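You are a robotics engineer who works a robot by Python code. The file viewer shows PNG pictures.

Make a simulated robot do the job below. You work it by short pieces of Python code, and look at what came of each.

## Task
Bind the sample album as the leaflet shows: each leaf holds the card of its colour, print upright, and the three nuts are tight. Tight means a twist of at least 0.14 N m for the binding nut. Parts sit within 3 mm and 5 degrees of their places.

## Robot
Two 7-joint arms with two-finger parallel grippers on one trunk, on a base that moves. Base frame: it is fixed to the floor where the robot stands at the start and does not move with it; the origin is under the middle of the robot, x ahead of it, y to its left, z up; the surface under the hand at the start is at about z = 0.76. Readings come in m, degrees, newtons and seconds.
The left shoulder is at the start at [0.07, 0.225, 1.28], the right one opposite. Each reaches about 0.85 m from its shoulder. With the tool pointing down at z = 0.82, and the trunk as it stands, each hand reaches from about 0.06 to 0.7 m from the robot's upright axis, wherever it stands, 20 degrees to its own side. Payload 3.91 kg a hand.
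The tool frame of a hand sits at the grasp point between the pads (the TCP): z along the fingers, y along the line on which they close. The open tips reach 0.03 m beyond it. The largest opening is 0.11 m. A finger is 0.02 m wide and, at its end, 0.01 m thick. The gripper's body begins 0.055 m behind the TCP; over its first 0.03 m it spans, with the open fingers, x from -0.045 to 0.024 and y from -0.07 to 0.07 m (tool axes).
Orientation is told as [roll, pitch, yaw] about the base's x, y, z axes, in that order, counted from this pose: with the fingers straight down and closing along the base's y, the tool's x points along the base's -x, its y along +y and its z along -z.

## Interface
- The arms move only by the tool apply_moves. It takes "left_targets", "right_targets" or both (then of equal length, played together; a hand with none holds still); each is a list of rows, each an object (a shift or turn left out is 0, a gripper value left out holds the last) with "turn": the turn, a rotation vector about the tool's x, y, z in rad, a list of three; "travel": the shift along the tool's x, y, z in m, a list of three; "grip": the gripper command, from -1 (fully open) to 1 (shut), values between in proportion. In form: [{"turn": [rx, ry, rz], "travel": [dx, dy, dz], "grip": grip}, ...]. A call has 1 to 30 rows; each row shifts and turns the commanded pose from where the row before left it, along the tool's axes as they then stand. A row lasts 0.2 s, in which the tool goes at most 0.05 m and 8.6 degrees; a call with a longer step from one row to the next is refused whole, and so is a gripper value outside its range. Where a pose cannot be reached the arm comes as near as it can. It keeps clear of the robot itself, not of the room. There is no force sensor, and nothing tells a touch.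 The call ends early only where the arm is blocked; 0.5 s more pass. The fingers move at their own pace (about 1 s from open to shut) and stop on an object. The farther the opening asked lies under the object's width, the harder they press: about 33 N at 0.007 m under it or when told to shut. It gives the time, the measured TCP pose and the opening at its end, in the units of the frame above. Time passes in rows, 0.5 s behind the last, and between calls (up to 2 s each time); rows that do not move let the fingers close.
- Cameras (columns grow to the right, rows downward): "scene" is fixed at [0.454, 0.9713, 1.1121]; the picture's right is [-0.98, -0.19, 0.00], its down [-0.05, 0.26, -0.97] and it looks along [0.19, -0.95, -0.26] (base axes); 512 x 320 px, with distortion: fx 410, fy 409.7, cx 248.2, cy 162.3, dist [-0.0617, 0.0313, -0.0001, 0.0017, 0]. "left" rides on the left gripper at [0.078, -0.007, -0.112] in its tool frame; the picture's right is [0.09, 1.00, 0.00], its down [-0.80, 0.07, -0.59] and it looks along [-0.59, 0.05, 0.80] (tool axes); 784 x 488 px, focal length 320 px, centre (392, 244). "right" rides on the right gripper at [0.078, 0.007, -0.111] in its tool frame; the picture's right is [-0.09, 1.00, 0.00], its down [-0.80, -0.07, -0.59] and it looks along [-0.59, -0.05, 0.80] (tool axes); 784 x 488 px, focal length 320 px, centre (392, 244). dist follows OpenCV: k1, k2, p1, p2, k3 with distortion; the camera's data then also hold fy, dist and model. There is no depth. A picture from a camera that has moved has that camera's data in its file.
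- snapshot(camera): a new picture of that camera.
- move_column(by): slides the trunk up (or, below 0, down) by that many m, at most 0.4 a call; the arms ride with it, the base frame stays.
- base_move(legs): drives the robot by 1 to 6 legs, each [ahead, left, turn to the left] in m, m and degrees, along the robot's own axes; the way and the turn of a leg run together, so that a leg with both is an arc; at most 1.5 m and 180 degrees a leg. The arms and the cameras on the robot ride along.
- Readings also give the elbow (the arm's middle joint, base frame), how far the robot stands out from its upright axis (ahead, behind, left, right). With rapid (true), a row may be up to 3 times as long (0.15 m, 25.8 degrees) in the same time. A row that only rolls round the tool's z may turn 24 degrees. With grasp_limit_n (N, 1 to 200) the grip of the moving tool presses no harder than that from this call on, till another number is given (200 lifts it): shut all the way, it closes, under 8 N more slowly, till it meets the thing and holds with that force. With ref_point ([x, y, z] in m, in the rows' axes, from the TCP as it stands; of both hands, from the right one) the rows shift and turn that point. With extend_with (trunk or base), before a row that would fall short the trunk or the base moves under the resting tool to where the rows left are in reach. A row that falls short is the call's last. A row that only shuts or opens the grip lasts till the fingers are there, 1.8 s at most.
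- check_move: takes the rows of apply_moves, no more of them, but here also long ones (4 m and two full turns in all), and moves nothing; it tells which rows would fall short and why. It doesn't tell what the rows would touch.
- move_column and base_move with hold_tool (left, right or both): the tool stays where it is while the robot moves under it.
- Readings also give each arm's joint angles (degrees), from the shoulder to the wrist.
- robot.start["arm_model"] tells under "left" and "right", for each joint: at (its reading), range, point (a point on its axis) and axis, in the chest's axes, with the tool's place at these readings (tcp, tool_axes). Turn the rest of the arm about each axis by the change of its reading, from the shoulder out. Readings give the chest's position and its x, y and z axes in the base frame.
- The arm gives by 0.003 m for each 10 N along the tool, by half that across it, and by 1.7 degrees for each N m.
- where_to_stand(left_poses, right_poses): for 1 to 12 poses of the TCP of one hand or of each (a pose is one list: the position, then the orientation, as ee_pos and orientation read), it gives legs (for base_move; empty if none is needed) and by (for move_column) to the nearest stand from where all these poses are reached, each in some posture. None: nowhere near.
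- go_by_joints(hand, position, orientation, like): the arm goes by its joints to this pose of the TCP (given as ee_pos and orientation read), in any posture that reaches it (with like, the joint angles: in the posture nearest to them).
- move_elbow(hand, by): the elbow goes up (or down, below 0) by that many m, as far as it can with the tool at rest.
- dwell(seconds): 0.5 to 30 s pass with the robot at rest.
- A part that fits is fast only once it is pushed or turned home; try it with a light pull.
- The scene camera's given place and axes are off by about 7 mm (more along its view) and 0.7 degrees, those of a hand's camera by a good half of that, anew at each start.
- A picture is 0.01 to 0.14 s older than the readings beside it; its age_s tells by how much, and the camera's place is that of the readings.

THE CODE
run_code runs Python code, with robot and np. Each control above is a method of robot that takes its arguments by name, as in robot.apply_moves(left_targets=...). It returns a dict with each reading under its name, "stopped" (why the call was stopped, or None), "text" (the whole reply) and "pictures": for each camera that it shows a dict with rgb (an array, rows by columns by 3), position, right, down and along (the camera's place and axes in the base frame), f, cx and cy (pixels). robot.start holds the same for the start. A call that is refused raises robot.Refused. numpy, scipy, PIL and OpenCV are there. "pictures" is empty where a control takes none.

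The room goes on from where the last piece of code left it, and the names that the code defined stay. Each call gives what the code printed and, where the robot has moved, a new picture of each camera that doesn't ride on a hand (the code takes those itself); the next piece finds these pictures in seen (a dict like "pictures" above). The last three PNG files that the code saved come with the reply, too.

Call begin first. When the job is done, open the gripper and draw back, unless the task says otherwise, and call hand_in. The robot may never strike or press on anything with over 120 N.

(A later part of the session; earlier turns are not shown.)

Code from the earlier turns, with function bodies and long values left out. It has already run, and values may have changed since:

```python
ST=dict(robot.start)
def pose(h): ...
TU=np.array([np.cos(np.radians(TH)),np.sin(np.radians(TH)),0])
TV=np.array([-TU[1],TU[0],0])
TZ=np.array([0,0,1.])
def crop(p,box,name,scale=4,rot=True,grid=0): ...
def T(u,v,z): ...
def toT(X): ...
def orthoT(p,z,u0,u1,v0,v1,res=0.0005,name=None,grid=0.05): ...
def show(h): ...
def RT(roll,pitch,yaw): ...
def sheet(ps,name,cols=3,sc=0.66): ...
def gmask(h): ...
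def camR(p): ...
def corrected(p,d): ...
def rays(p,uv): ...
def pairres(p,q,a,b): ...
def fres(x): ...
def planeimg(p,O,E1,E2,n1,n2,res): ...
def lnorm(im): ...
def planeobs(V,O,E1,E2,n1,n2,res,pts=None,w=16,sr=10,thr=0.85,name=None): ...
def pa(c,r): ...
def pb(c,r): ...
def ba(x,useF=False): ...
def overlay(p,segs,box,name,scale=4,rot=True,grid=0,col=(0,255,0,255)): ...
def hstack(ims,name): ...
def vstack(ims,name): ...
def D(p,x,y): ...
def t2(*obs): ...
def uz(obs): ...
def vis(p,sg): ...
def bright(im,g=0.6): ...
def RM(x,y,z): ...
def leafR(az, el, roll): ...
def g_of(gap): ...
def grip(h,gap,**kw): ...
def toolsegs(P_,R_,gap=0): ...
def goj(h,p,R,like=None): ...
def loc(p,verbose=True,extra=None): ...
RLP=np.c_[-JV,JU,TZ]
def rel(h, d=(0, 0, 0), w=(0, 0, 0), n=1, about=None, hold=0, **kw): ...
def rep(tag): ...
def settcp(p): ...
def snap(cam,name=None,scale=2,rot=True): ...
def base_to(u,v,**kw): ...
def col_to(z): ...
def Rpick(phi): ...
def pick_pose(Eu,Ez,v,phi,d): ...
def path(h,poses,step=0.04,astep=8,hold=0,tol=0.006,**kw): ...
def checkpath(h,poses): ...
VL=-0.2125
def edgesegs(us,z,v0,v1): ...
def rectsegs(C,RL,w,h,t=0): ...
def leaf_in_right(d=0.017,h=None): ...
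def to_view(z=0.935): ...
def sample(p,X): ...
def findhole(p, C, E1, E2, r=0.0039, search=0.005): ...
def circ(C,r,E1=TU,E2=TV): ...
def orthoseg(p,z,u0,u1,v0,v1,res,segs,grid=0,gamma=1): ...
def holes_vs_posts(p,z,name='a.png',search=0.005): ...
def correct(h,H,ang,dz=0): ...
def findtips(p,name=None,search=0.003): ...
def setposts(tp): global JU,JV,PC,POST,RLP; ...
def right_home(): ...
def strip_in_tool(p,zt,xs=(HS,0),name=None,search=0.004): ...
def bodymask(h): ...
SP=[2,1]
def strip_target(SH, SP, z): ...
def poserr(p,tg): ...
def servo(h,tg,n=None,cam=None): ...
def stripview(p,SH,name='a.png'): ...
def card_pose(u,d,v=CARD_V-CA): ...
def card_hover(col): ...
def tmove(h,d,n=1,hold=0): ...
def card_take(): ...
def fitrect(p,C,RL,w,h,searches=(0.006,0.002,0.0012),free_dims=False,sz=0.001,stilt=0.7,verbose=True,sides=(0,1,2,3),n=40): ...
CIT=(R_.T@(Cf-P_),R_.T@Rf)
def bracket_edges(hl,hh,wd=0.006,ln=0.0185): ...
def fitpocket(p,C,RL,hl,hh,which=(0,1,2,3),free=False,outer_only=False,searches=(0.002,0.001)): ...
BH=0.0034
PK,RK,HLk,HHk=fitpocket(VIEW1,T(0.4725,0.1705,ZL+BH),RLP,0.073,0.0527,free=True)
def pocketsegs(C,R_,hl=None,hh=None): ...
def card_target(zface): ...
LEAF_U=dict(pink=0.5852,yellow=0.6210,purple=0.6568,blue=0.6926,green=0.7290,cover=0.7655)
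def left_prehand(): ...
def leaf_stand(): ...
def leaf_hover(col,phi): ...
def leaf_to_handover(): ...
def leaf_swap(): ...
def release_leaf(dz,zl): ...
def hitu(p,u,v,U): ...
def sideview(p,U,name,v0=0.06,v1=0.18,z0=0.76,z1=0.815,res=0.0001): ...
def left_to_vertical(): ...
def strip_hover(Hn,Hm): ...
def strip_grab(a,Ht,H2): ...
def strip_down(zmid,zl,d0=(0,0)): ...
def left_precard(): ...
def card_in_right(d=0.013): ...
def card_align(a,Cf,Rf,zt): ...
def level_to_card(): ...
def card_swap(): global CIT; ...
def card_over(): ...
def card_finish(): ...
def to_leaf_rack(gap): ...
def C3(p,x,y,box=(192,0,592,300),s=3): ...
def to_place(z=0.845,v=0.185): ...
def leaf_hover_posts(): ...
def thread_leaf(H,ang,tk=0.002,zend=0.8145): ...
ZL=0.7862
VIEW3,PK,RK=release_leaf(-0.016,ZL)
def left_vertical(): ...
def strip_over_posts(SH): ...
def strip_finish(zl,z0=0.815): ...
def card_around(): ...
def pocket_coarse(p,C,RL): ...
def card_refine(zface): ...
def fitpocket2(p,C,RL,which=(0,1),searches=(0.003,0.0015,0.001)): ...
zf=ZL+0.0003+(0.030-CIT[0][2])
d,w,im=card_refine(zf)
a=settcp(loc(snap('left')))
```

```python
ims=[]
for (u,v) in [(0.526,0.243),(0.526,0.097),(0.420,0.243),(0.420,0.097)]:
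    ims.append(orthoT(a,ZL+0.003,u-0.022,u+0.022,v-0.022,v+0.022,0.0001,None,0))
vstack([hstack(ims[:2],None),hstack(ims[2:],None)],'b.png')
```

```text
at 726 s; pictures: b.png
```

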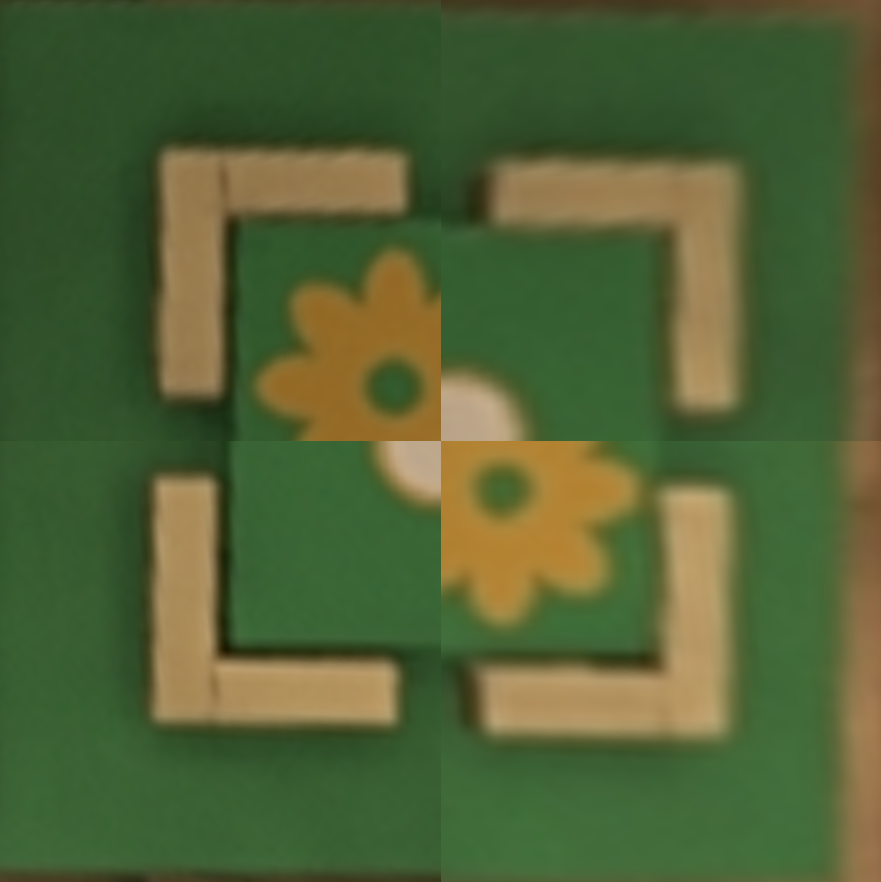

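```python
print(LEAF_U, VL)
to_leaf_rack(0.016)
a=leaf_hover('yellow',-10.3)
snap('right','b.png')
```

```text
{'pink': 0.5852, 'yellow': 0.621, 'purple': 0.6568, 'blue': 0.6926, 'green': 0.729, 'cover': 0.7655} -0.2125
left T [0.4286 0.2718 1.0796] [-73.7, -89.8, -34.6] gap 0.0379 q [73.7, 73.7, -105.9, 108.6, 7.6, 55.5, 64.8] stop None
right T [ 0.4374 -0.0912  1.0699] [-0.2, 0.1, 71.8] gap 0.0159 q [125.1, 50.0, -122.2, 115.1, -76.9, 17.5, 61.0] stop None
base [ 0.074 -0.031] -18.3 None
right T [ 0.6289 -0.2115  0.9584] [10.2, 0.2, 71.7] gap 0.0159 q [102.6, 20.0, -127.0, 69.8, -69.8, 29.4, 48.3] stop None
at 739 s; pictures: scene, a.png, b.png
```

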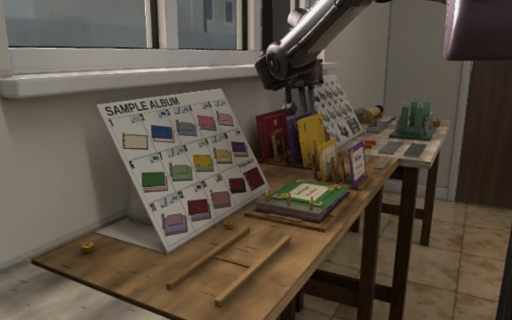

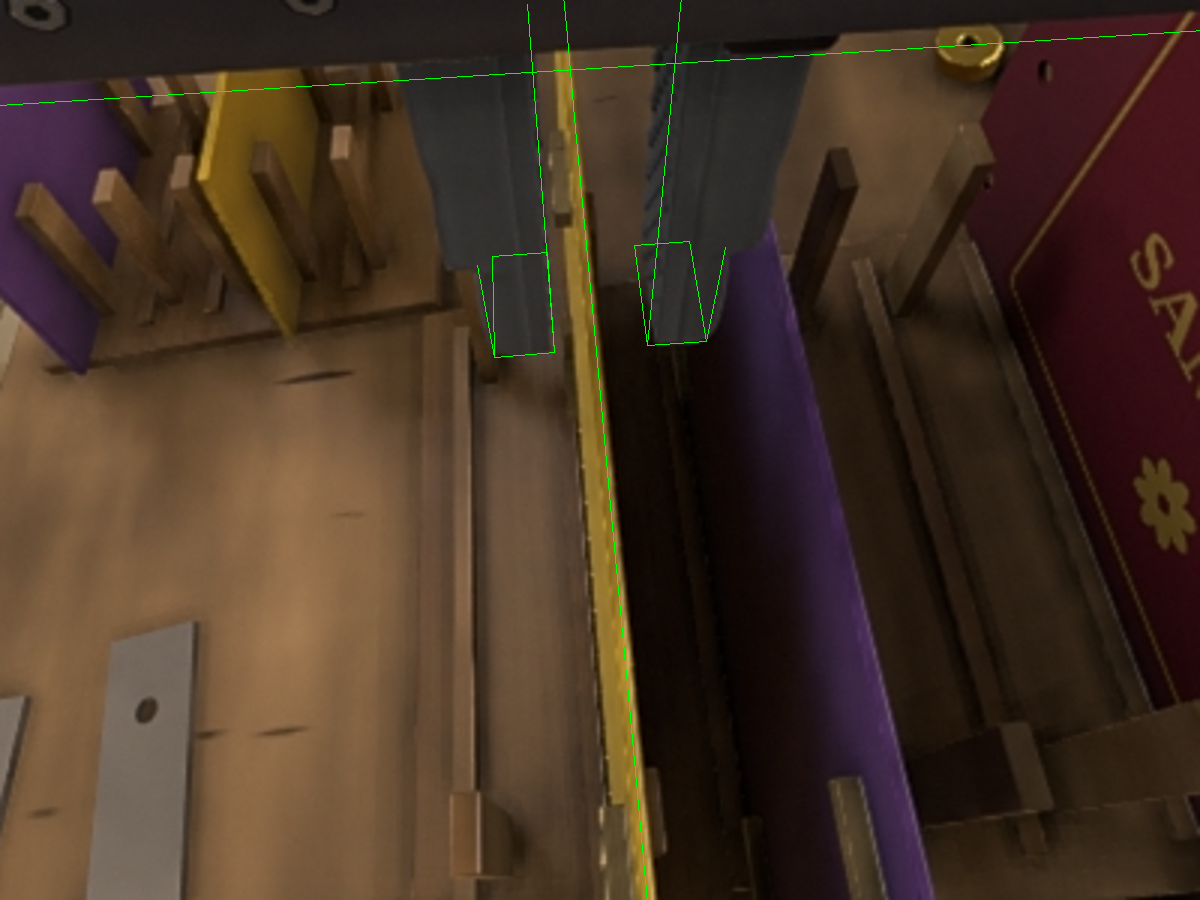

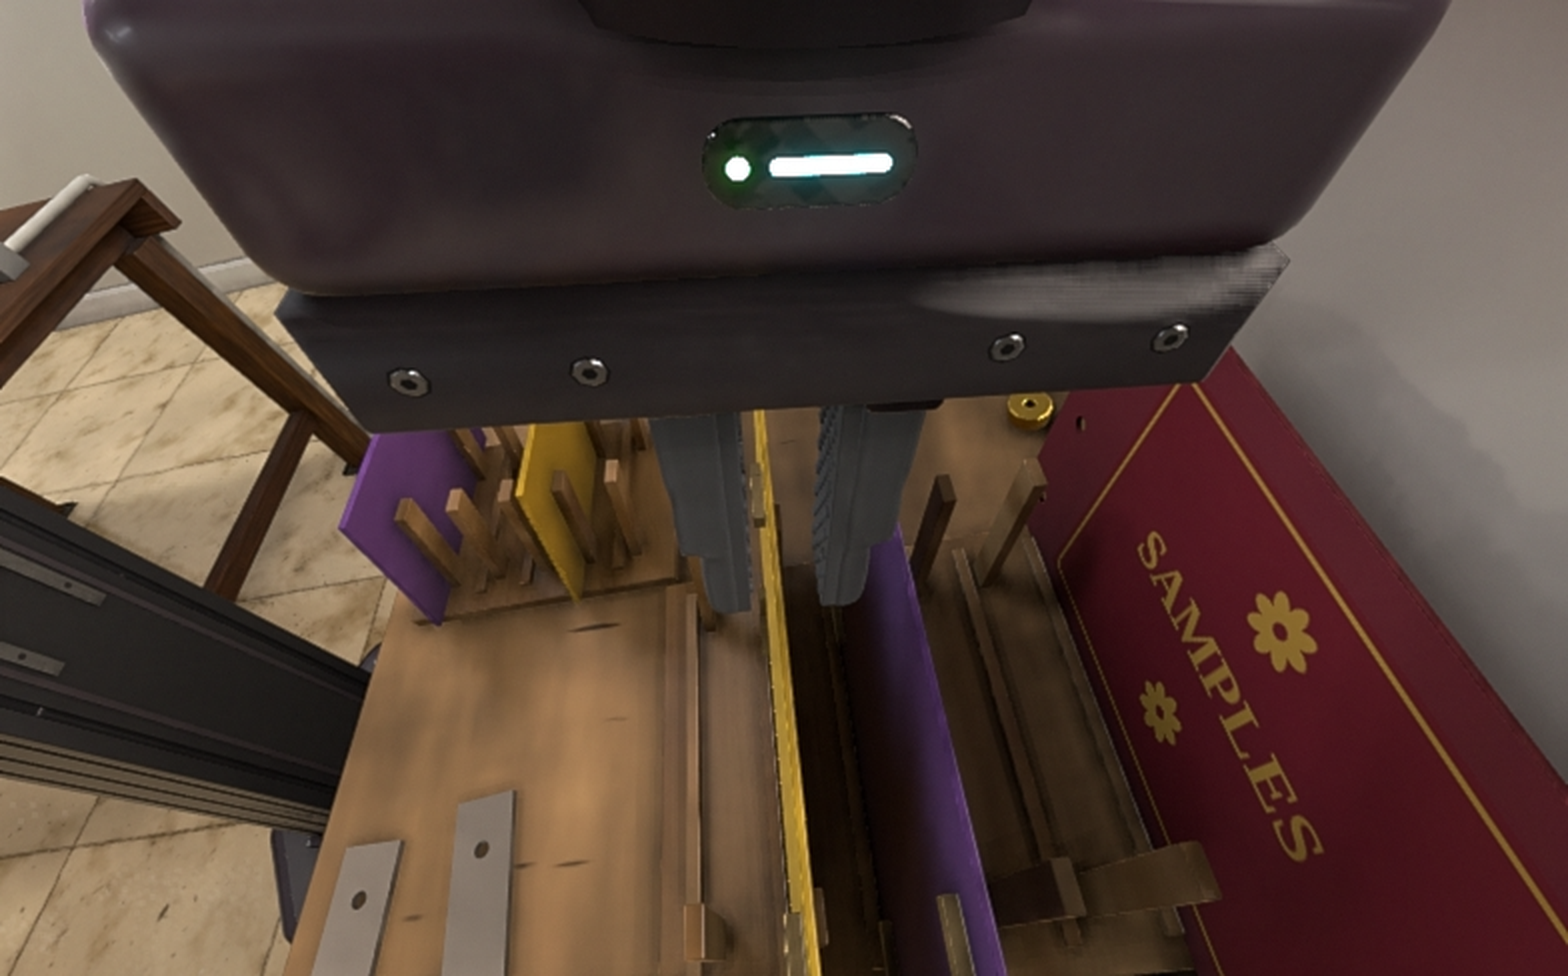

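```python
U=LEAF_U['yellow']
path('right',[pick_pose(U-0.001,0.916,VL,-10,0.002),pick_pose(U-0.004,0.9165,VL,-8.7,0.017)],step=0.008,hold=1)
grip('right',0,grasp_limit_n=200); assert 0.0003<ST['right_finger_gap']<0.004
path('right',[pick_pose(U+0.002,0.965,VL,-7,0.017),pick_pose(U-0.005,1.088,VL,0,0.017)],step=0.02,hold=1)
a=snap('right','b.png',1)
```

```text
right T [ 0.6187 -0.2125  0.9288] [9.1, -0.3, 71.7] gap 0.0159 q [99.6, 22.3, -126.3, 72.8, -66.5, 24.9, 50.2] stop None
right gap 0.0014
right T [ 0.6141 -0.2146  1.1005] [0.0, -0.3, 71.7] gap 0.0013 q [123.3, 30.0, -123.9, 89.6, -73.8, 28.6, 55.4] stop None
at 744 s; pictures: scene, b.png
```

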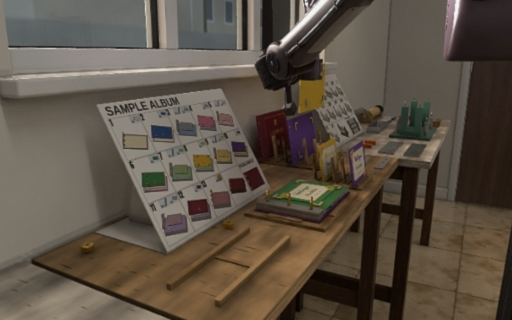

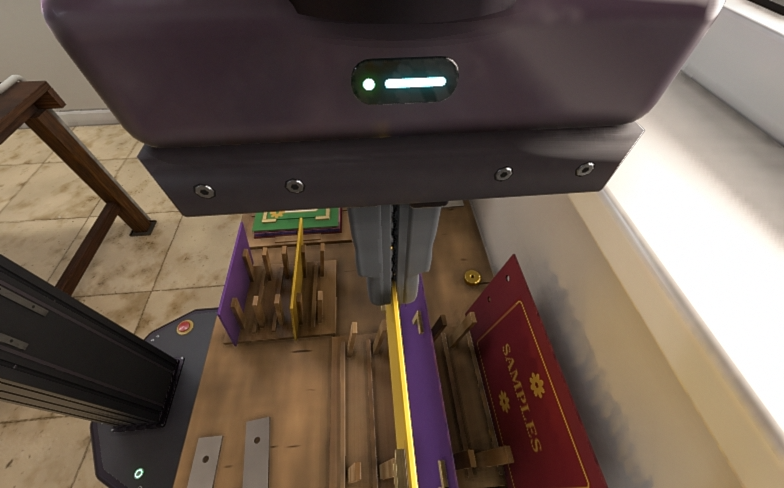

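```python
b=leaf_to_handover()
```

```text
right T [ 0.5011 -0.16    1.0905] [44.4, -89.8, 27.4] gap 0.0013 q [83.5, 74.2, -116.8, 110.7, 12.0, 54.6, 67.3] stop None
base [0.004 0.138] -18.3 None
right T [0.4214 0.0353 1.0304] [30.3, -89.9, 41.4] gap 0.0013 q [83.7, 72.6, -116.9, 113.8, 11.9, 49.9, 66.9] stop None
left T [0.4205 0.2092 1.0291] [86.1, -89.8, 165.6] gap 0.0301 q [72.8, 69.4, -104.0, 114.7, 6.8, 45.1, 64.1] stop None
at 755 s; pictures: scene, a.png
```

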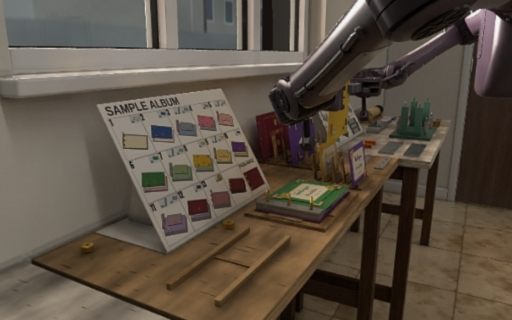

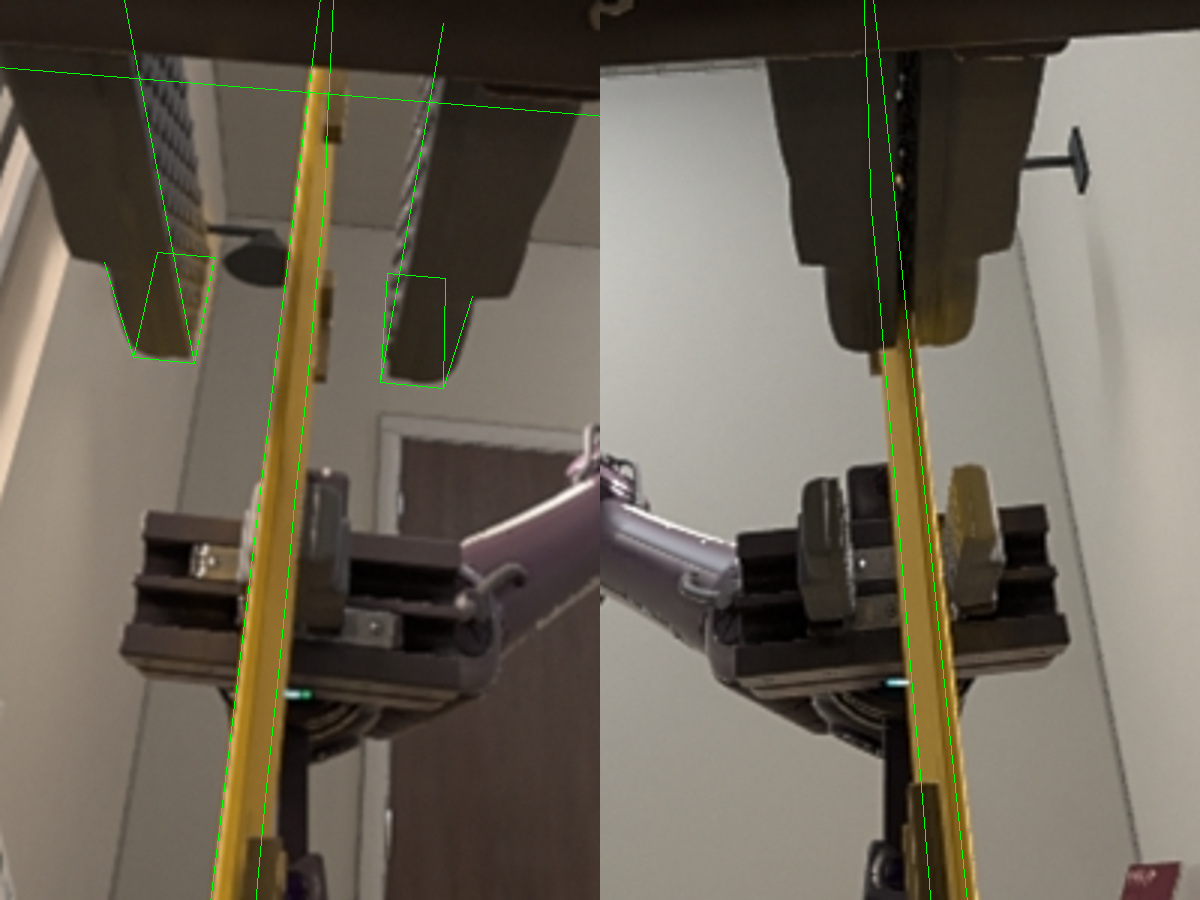

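```python
H,ang=leaf_hover_posts()
```

```text
left gap 0.0011
right gap 0.03
left T [0.4209 0.21   1.0306] [57.0, -89.9, -165.4] gap 0.0011 q [31.3, 65.5, -51.8, 114.2, -21.1, 44.2, 51.6] stop None
left T [0.4241 0.2432 0.9834] [-89.7, 0.1, 71.9] gap 0.0011 q [-26.1, 18.8, -43.6, 131.1, 46.6, -3.1, 79.4] stop None
left T [0.3874 0.1856 0.9008] [-90.2, 0.2, 72.0] gap 0.0011 q [-28.1, 11.8, -50.3, 113.6, 49.6, 13.4, 83.6] stop None
left T [0.3851 0.1855 0.8434] [-89.9, -0.3, 71.9] gap 0.0011 q [-26.6, 10.0, -48.4, 102.6, 49.6, 18.3, 90.3] stop None
right T [0.4768 0.2301 0.944 ] [-0.1, -0.1, -108.2] gap 0.1097 q [114.6, -11.7, -124.9, 78.6, -54.6, 31.1, -87.5] stop None
loc n 58 res 0.056 d [-0.03 -0.91 -0.92] [ 0.    0.05 -0.01]
holes r [np.float64(3.7), np.float64(3.54), np.float64(3.67)] res [0.05, 0.05, 0.07] z from spacing 0.8457 err mm [[-0.12, 0.25], [-0.2, 0.14], [-0.12, 0.01]] ang 0.13
at 777 s; pictures: scene, b.png, c.png
```

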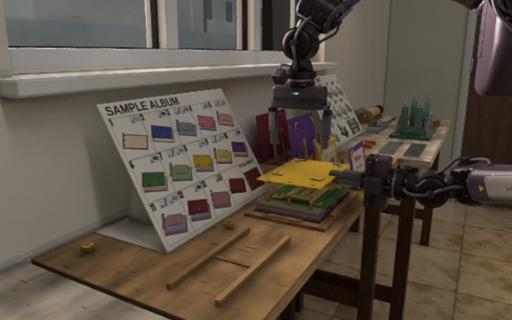

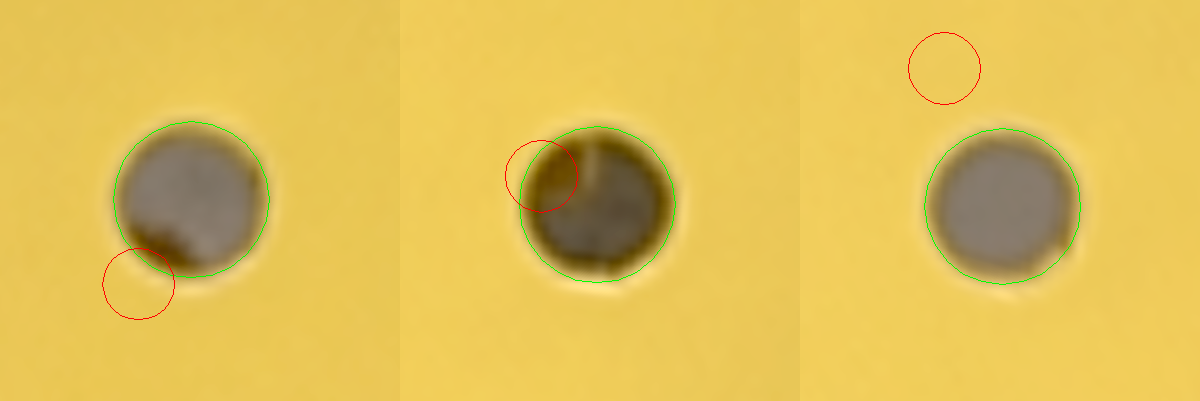

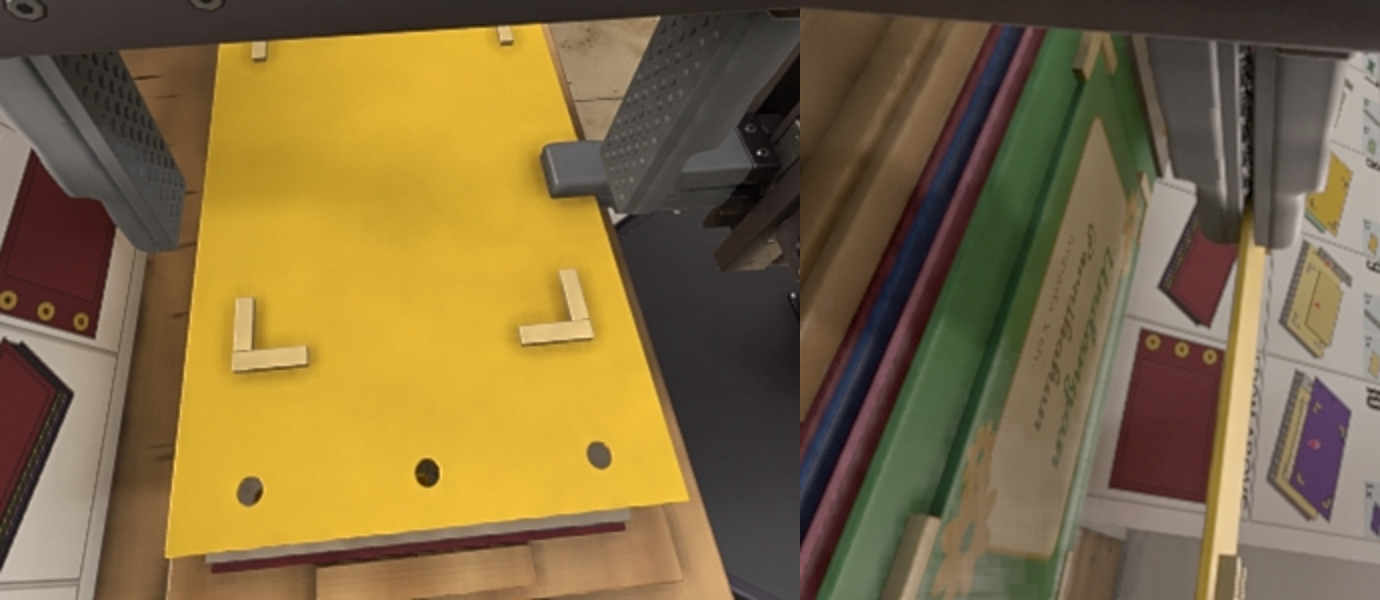

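```python
thread_leaf(H,ang,0.002,0.8145)
b=snap('left'); bright(crop(b,(330,0,620,300),None,3),0.7).save('c.png')
```

```text
holes r [np.float64(3.49), np.float64(3.44), np.float64(3.57)] res [0.05, 0.06, 0.07] z from spacing 0.8253 err mm [[0.5, -1.11], [0.55, -1.14], [0.5, -1.41]] ang 0.16
holes r [np.float64(3.44), np.float64(3.51), np.float64(3.57)] res [0.11, 0.06, 0.07] z from spacing 0.8252 err mm [[-0.03, -0.13], [0.06, -0.24], [-0.03, -0.49]] ang 0.2
left T [0.3855 0.1867 0.8129] [-89.9, -0.2, 71.8] gap 0.0011 q [-25.8, 7.9, -46.9, 95.8, 48.9, 21.7, 93.7] stop None
at 781 s; pictures: scene, a.png, c.png
```

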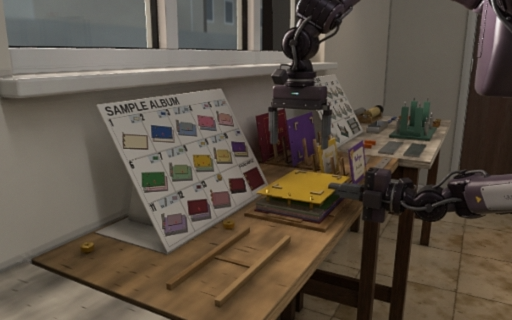

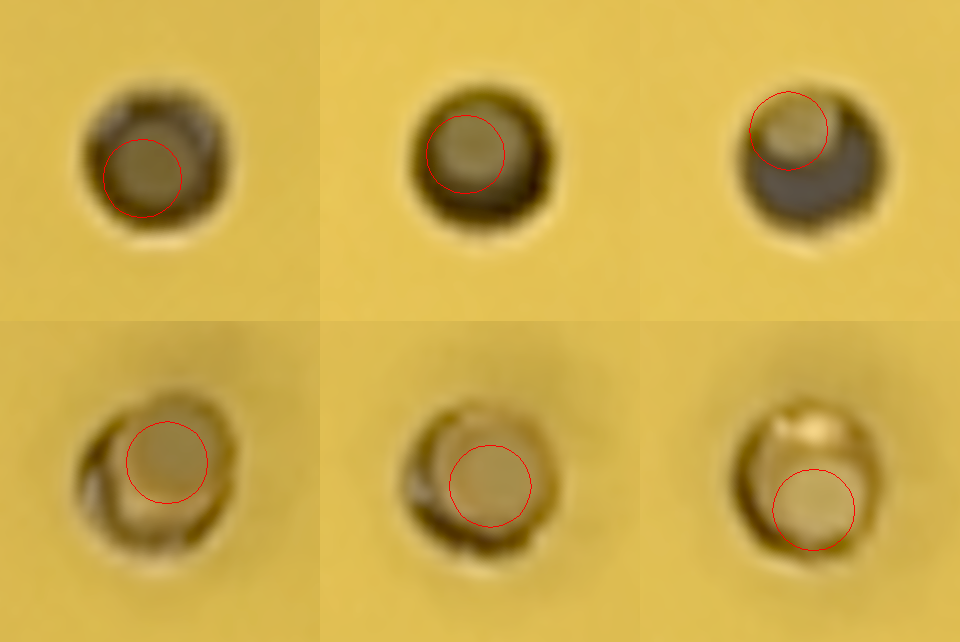

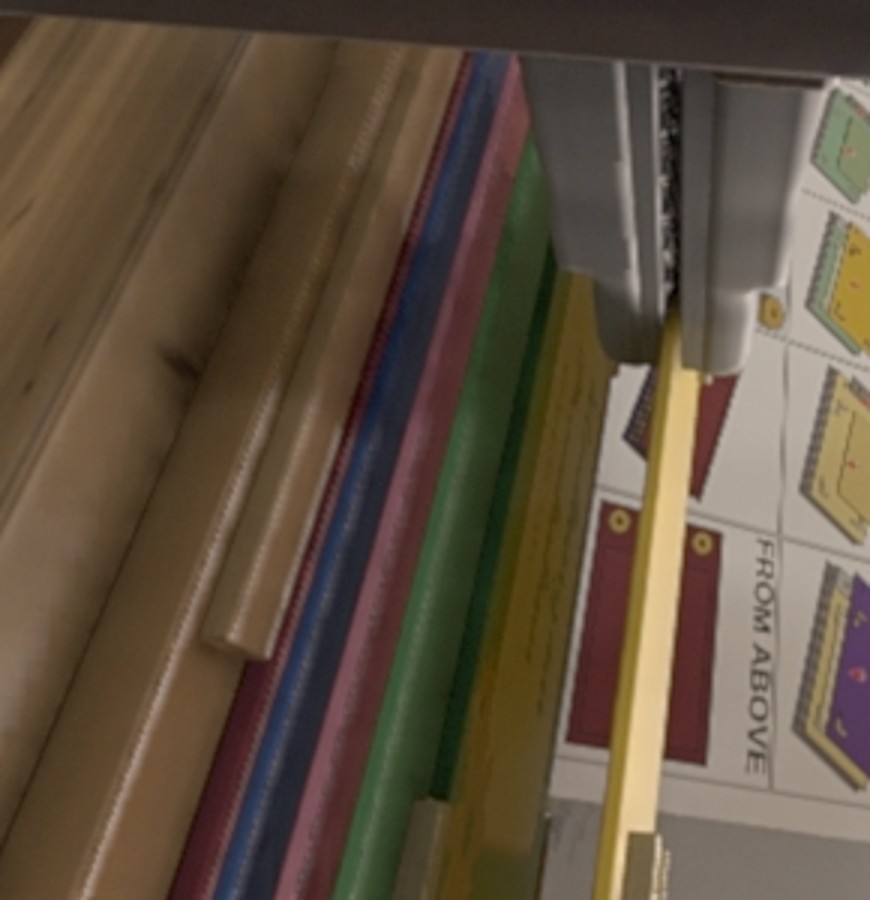

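```python
ZL=0.7922
VIEW,PK,RK=release_leaf(-0.0095,ZL)
```

```text
left T [0.3865 0.1872 0.8052] [-90.2, -0.9, 71.9] gap 0.0012 q [-25.3, 7.1, -46.5, 93.6, 49.0, 23.1, 94.1] stop None
every row is in reach
left gap 0.0065
left T [0.3459 0.1442 0.8048] [-89.9, -0.2, 71.5] gap 0.0064 q [-28.3, 2.9, -51.1, 90.6, 52.2, 28.0, 92.4] stop None
loc n 58 res 0.062 d [-0.07 -0.89 -0.9 ] [-0.    0.04 -0.01]
pocket [0.4733 0.1688 0.7956] yaw -0.0 half 0.0734 0.0532 inl 103
at 788 s; pictures: scene, a.png, b.png
```

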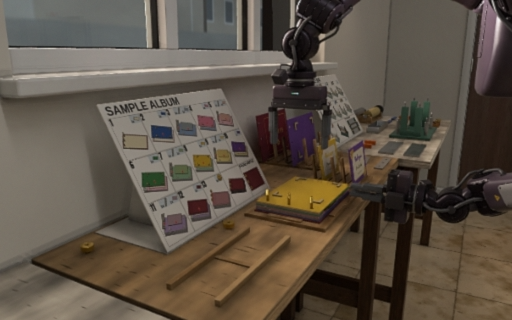

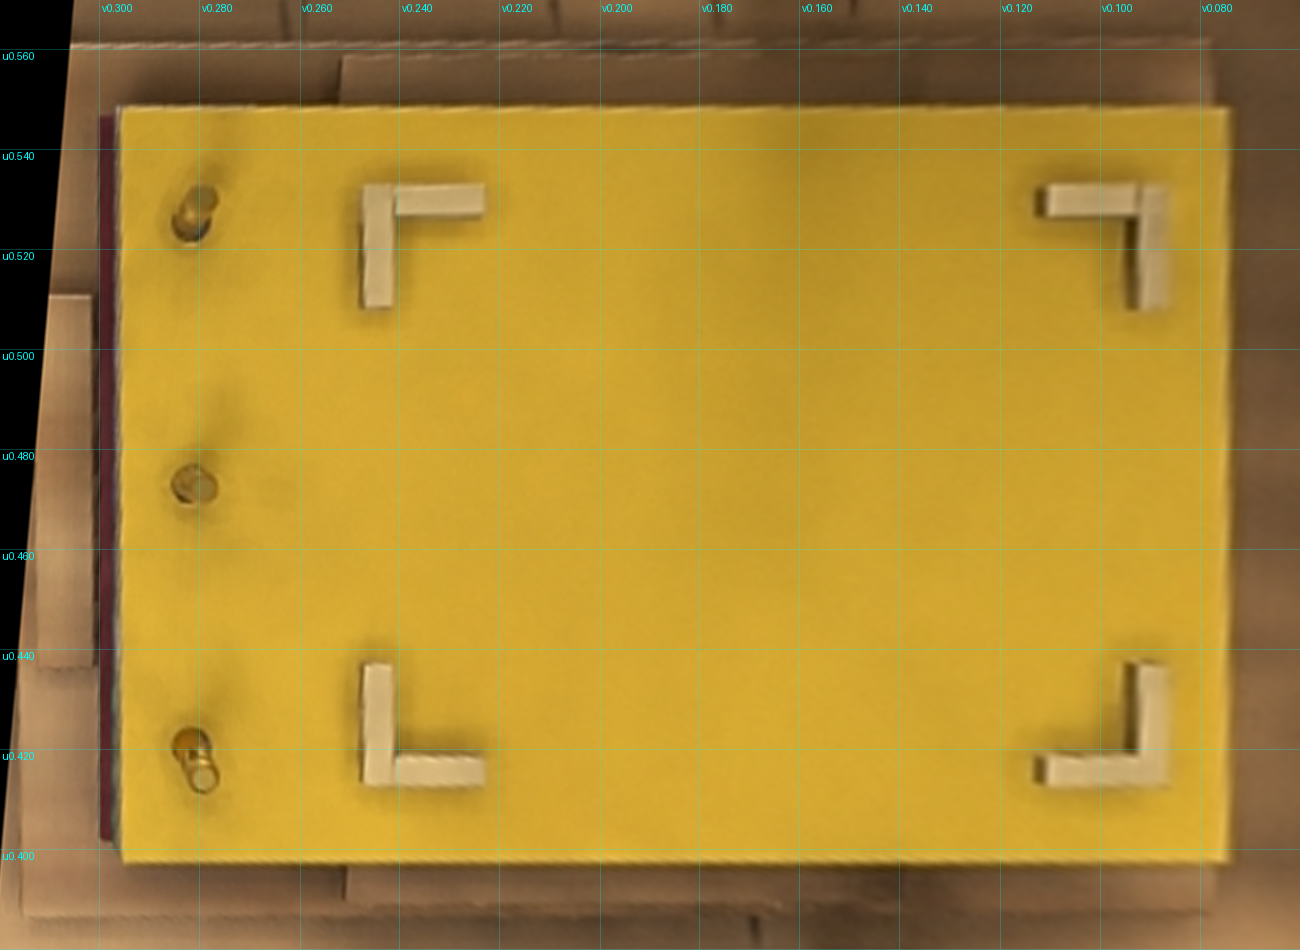

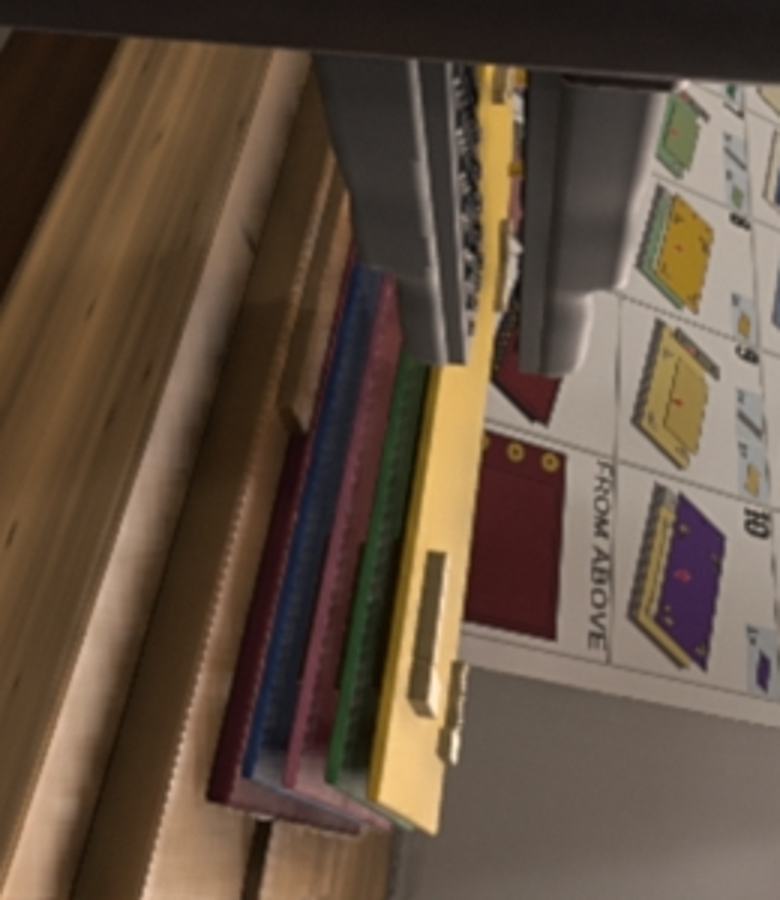

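```python
left_vertical(); show('left'); show('right')
base_to(0.0,-0.30)
path('left',[(T(0.43,-0.25,1.0),RT(0,0,-90),0.042)],hold=3)
a=snap('left','b.png'); orthoT(a,0.763,0.34,0.56,-0.42,-0.14,0.00025,'a.png',0.02)
```

```text
right T [ 0.4187 -0.0998  1.0683] [-0.2, 0.0, 72.0] gap 0.1097 q [140.4, 50.4, -128.3, 119.7, -77.9, 27.2, 61.5] stop None
left T [0.4208 0.2603 0.9505] [-90.3, 0.1, 72.0] gap 0.0064 q [-27.2, 23.0, -42.1, 126.5, 47.1, 1.3, 87.1] stop None
left T [0.4597 0.2824 1.0007] [0.1, 0.2, -63.4] gap 0.0064 q [107.3, 37.4, -102.6, 107.3, -84.2, 12.3, 113.9] stop None
left T [0.46   0.2812 1.0611] [0.0, 0.1, -63.4] gap 0.0064 q [107.5, 37.4, -103.0, 107.4, -83.8, 12.4, 114.1] stop None
right T [ 0.4188 -0.1013  1.1283] [-0.2, 0.0, 72.0] gap 0.1097 q [141.0, 50.8, -128.4, 120.3, -78.0, 27.3, 61.6] stop None
base [ 0.004 -0.295] -18.3 None
left T [ 0.4295 -0.2474  1.001 ] [0.0, -0.3, -108.2] gap 0.0424 q [111.1, 19.1, -116.5, 107.0, -65.7, 13.4, 86.2] stop None
at 808 s; pictures: scene, b.png, a.png
```

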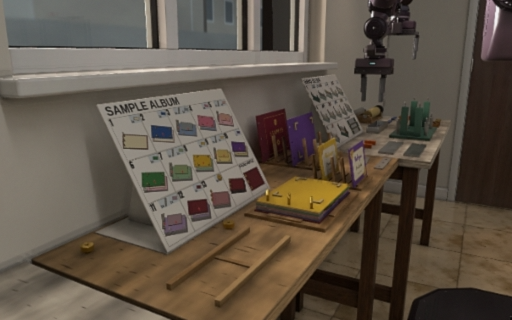

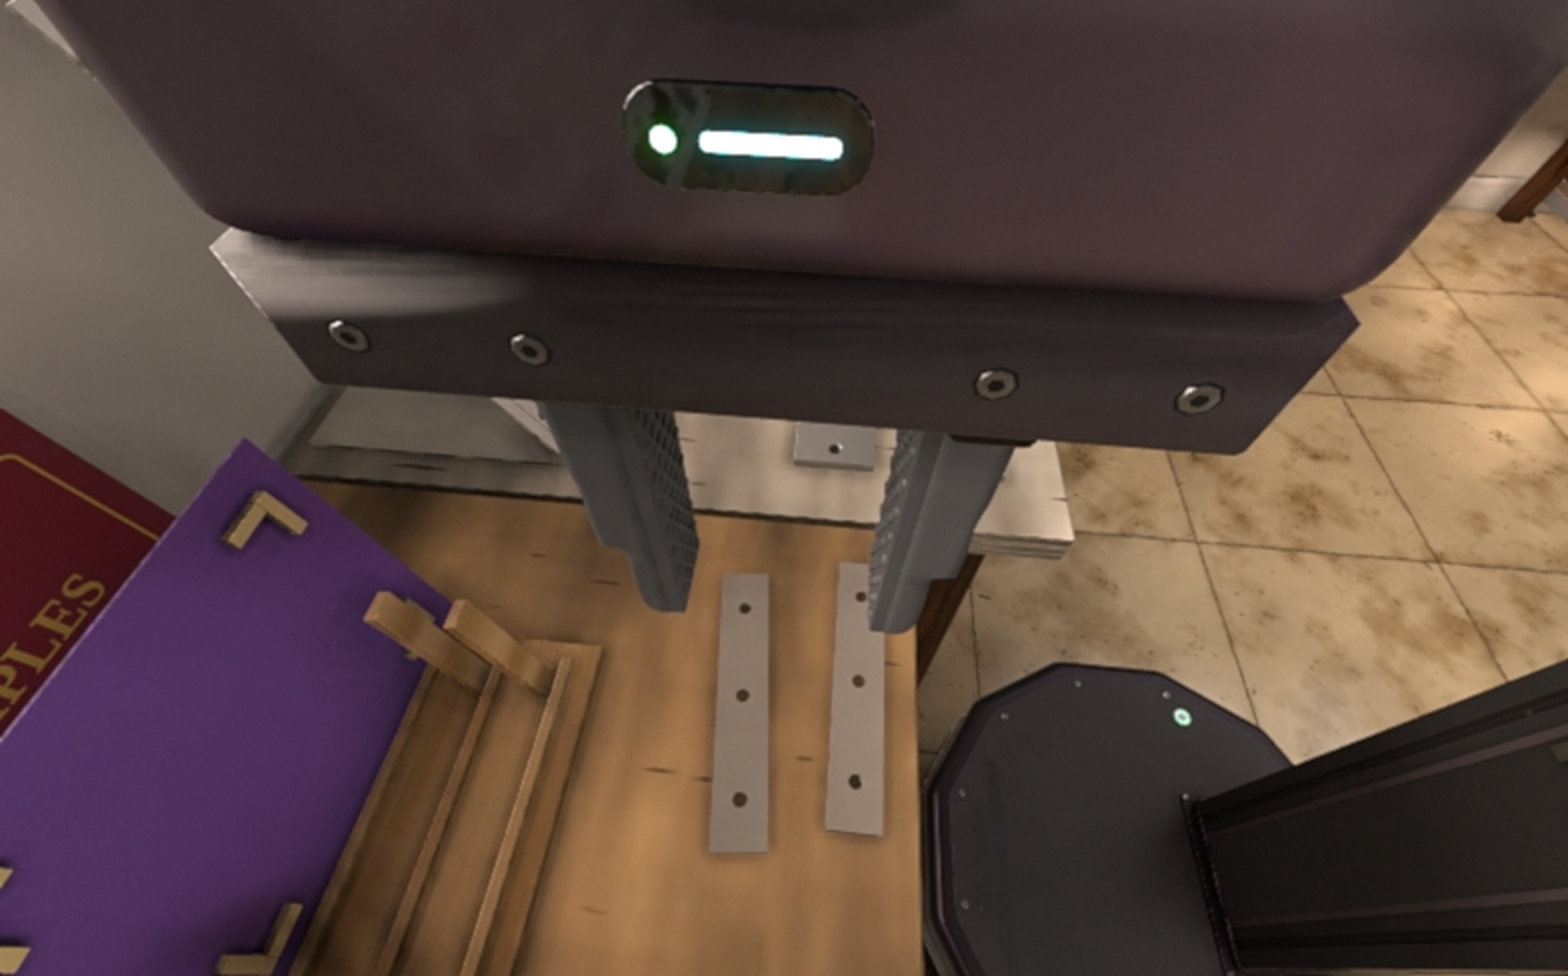

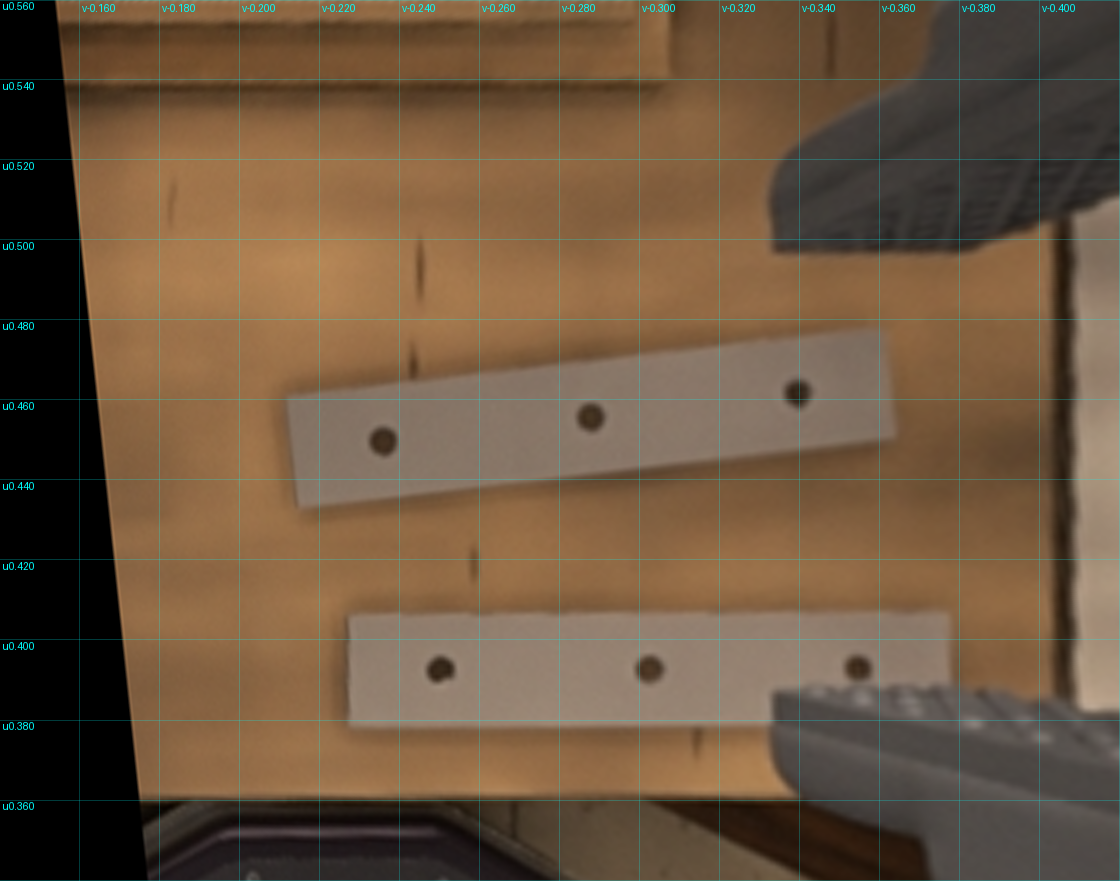

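```python
Hn=findhole(a,T(0.3925,-0.250,0.763),TU,TV,r=0.0037)[0]; Hm=findhole(a,T(0.3927,-0.3025,0.763),TU,TV,r=0.0037)[0]
print(toT(Hn),toT(Hm))
a,Ht,H2=strip_hover(Hn,Hm)
```

```text
[ 0.39268335 -0.25006057  0.763     ] [ 0.39275704 -0.30224986  0.763     ]
left T [ 0.3926 -0.277   0.9192] [0.2, 0.2, -108.2] gap 0.0424 q [101.5, 11.9, -120.2, 106.1, -60.6, 3.2, 92.2] stop None
left T [ 0.3922 -0.2771  0.807 ] [0.1, 0.3, -108.3] gap 0.0424 q [86.0, 8.1, -125.6, 92.8, -54.2, -5.9, 84.2] stop None
holes in tool mm [[25.91, -0.65, 44.23], [-26.42, -0.66, 44.23]] z by spacing 43.7 r [3.48, 3.42]
at 811 s; pictures: scene, a.png
```

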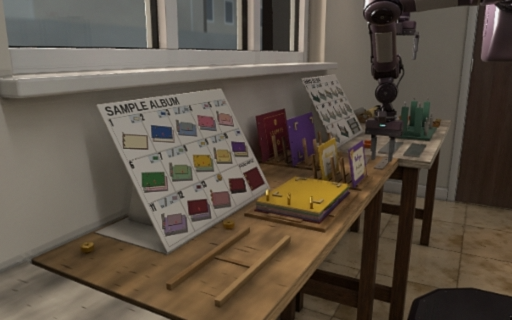

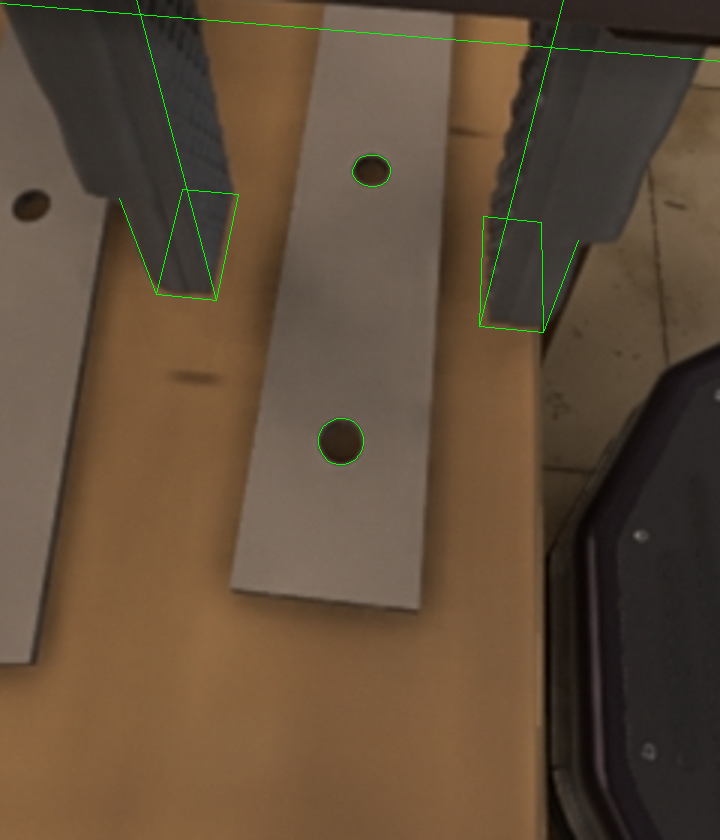

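```python
SH=strip_grab(a,Ht,H2); print(SH)
```

```text
left T [ 0.3933 -0.2765  0.7909] [0.0, 0.1, -108.1] gap 0.0424 q [83.2, 7.9, -125.4, 90.3, -53.8, -7.3, 82.4] stop None
holes in tool mm [[26.21, -0.59, 26.0], [-25.96, -0.57, 26.0]] z by spacing 25.9 r [3.49, 3.39]
left gap 0.0268
holes in tool mm [[26.57, -0.18, 26.0], [-25.43, -0.18, 26.0]] z by spacing 26.4 r [3.52, 3.45]
[[ 0.0264956  -0.00016674  0.02820455]
 [-0.025578   -0.00016938  0.02820455]]
at 815 s; pictures: scene, b.png
```

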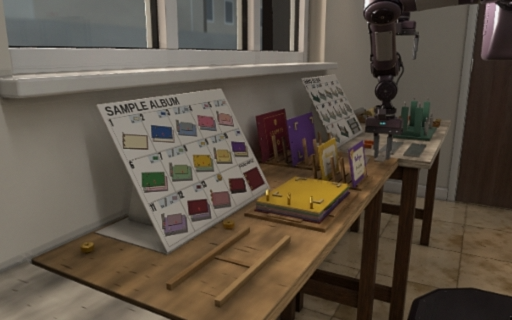

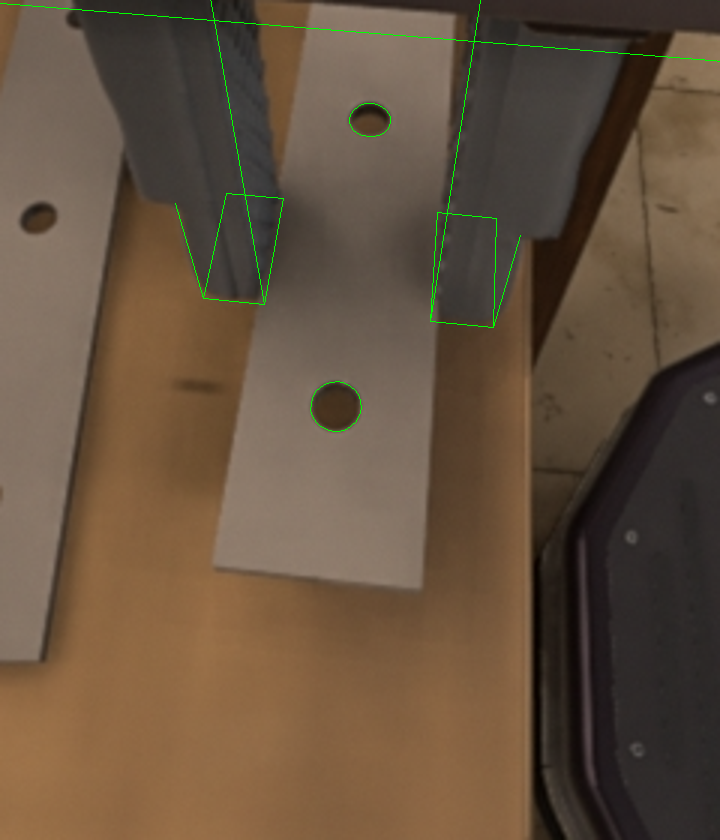

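```python
path('left',[(T(0.40,-0.277,0.90),RT(0,0,-90)),(T(0.41,-0.26,0.98),RT(0,0,-90)),(T(0.42,-0.16,0.98),RT(0,0,0))],step=0.03,astep=7)
base_to(0,0.14)
a=snap('left'); Ht,H2=strip_in_tool(a,0.026,(0.026,-0.026))
SH[:,1]=[0,-0.0001]
a=strip_over_posts(SH); show('left')
```

```text
left T [ 0.4198 -0.1585  0.9804] [0.0, 0.1, -18.8] gap 0.0268 q [101.8, 38.0, -111.1, 113.7, -73.6, 2.9, 163.8] stop None
base [-0.005  0.13 ] -17.8 None
holes in tool mm [[26.5, -0.17, 26.0], [-25.48, -0.17, 26.0]] z by spacing 26.5 r [3.52, 3.37]
left T [0.4473 0.28   0.8686] [0.1, 0.1, -18.0] gap 0.0268 q [90.4, 32.3, -119.1, 97.3, -61.3, -3.3, 154.1] stop None
pose err mm [  0.55   2.58 -16.36] deg [-0.17 -0.16 -0.  ]
pose err mm [-0.15 -1.24 -0.37] deg [ 0.25 -0.   -0.03]
left T [0.4481 0.2833 0.8524] [-0.3, 0.0, -18.0] gap 0.0268 q [88.3, 32.4, -119.7, 95.6, -59.3, -4.3, 152.5] stop None
at 826 s; pictures: scene, a.png
```

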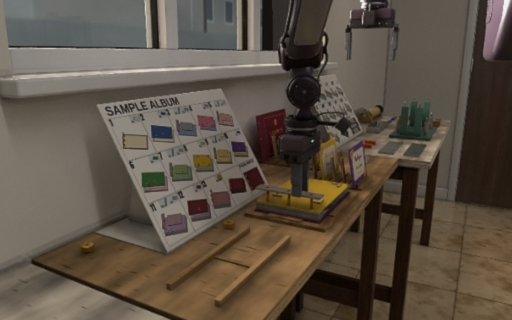

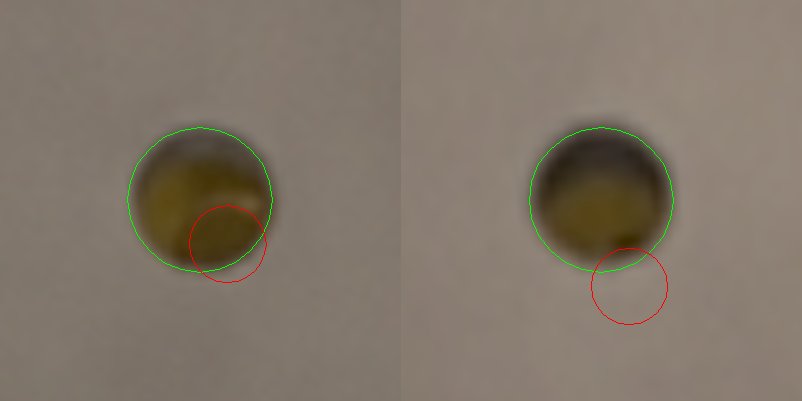

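```python
rel('left',T(0,-0.0012,0),n=2,hold=3)
a=snap('left'); poserr(a,strip_target(SH,SP,0.8238)); stripview(a,SH); show('left')
```

```text
pose err mm [-0.17 -0.02 -1.16] deg [ 0.23 -0.12 -0.04]
left T [0.4476 0.283  0.8537] [-0.3, 0.0, -18.0] gap 0.0268 q [88.3, 32.2, -119.6, 95.5, -59.4, -4.3, 152.6] stop None
at 827 s; pictures: scene, a.png
```

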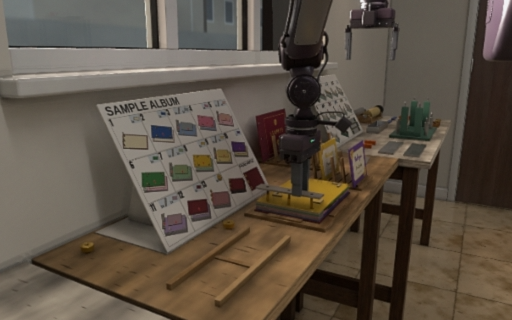

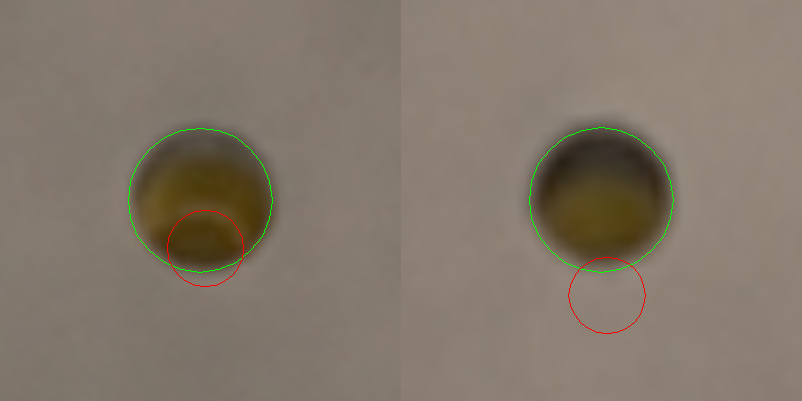

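```python
rel('left',T(-0.0003,0,-0.002),n=2,hold=3)
a=snap('left'); poserr(a,strip_target(SH,SP,0.8228)); stripview(a,SH); show('left')
```

```text
pose err mm [-0.01  0.11  2.04] deg [ 0.27 -0.   -0.06]
left T [0.4474 0.283  0.8495] [-0.3, 0.0, -18.0] gap 0.0268 q [88.0, 32.0, -119.7, 95.2, -59.1, -4.5, 152.5] stop None
at 828 s; pictures: scene, a.png
```

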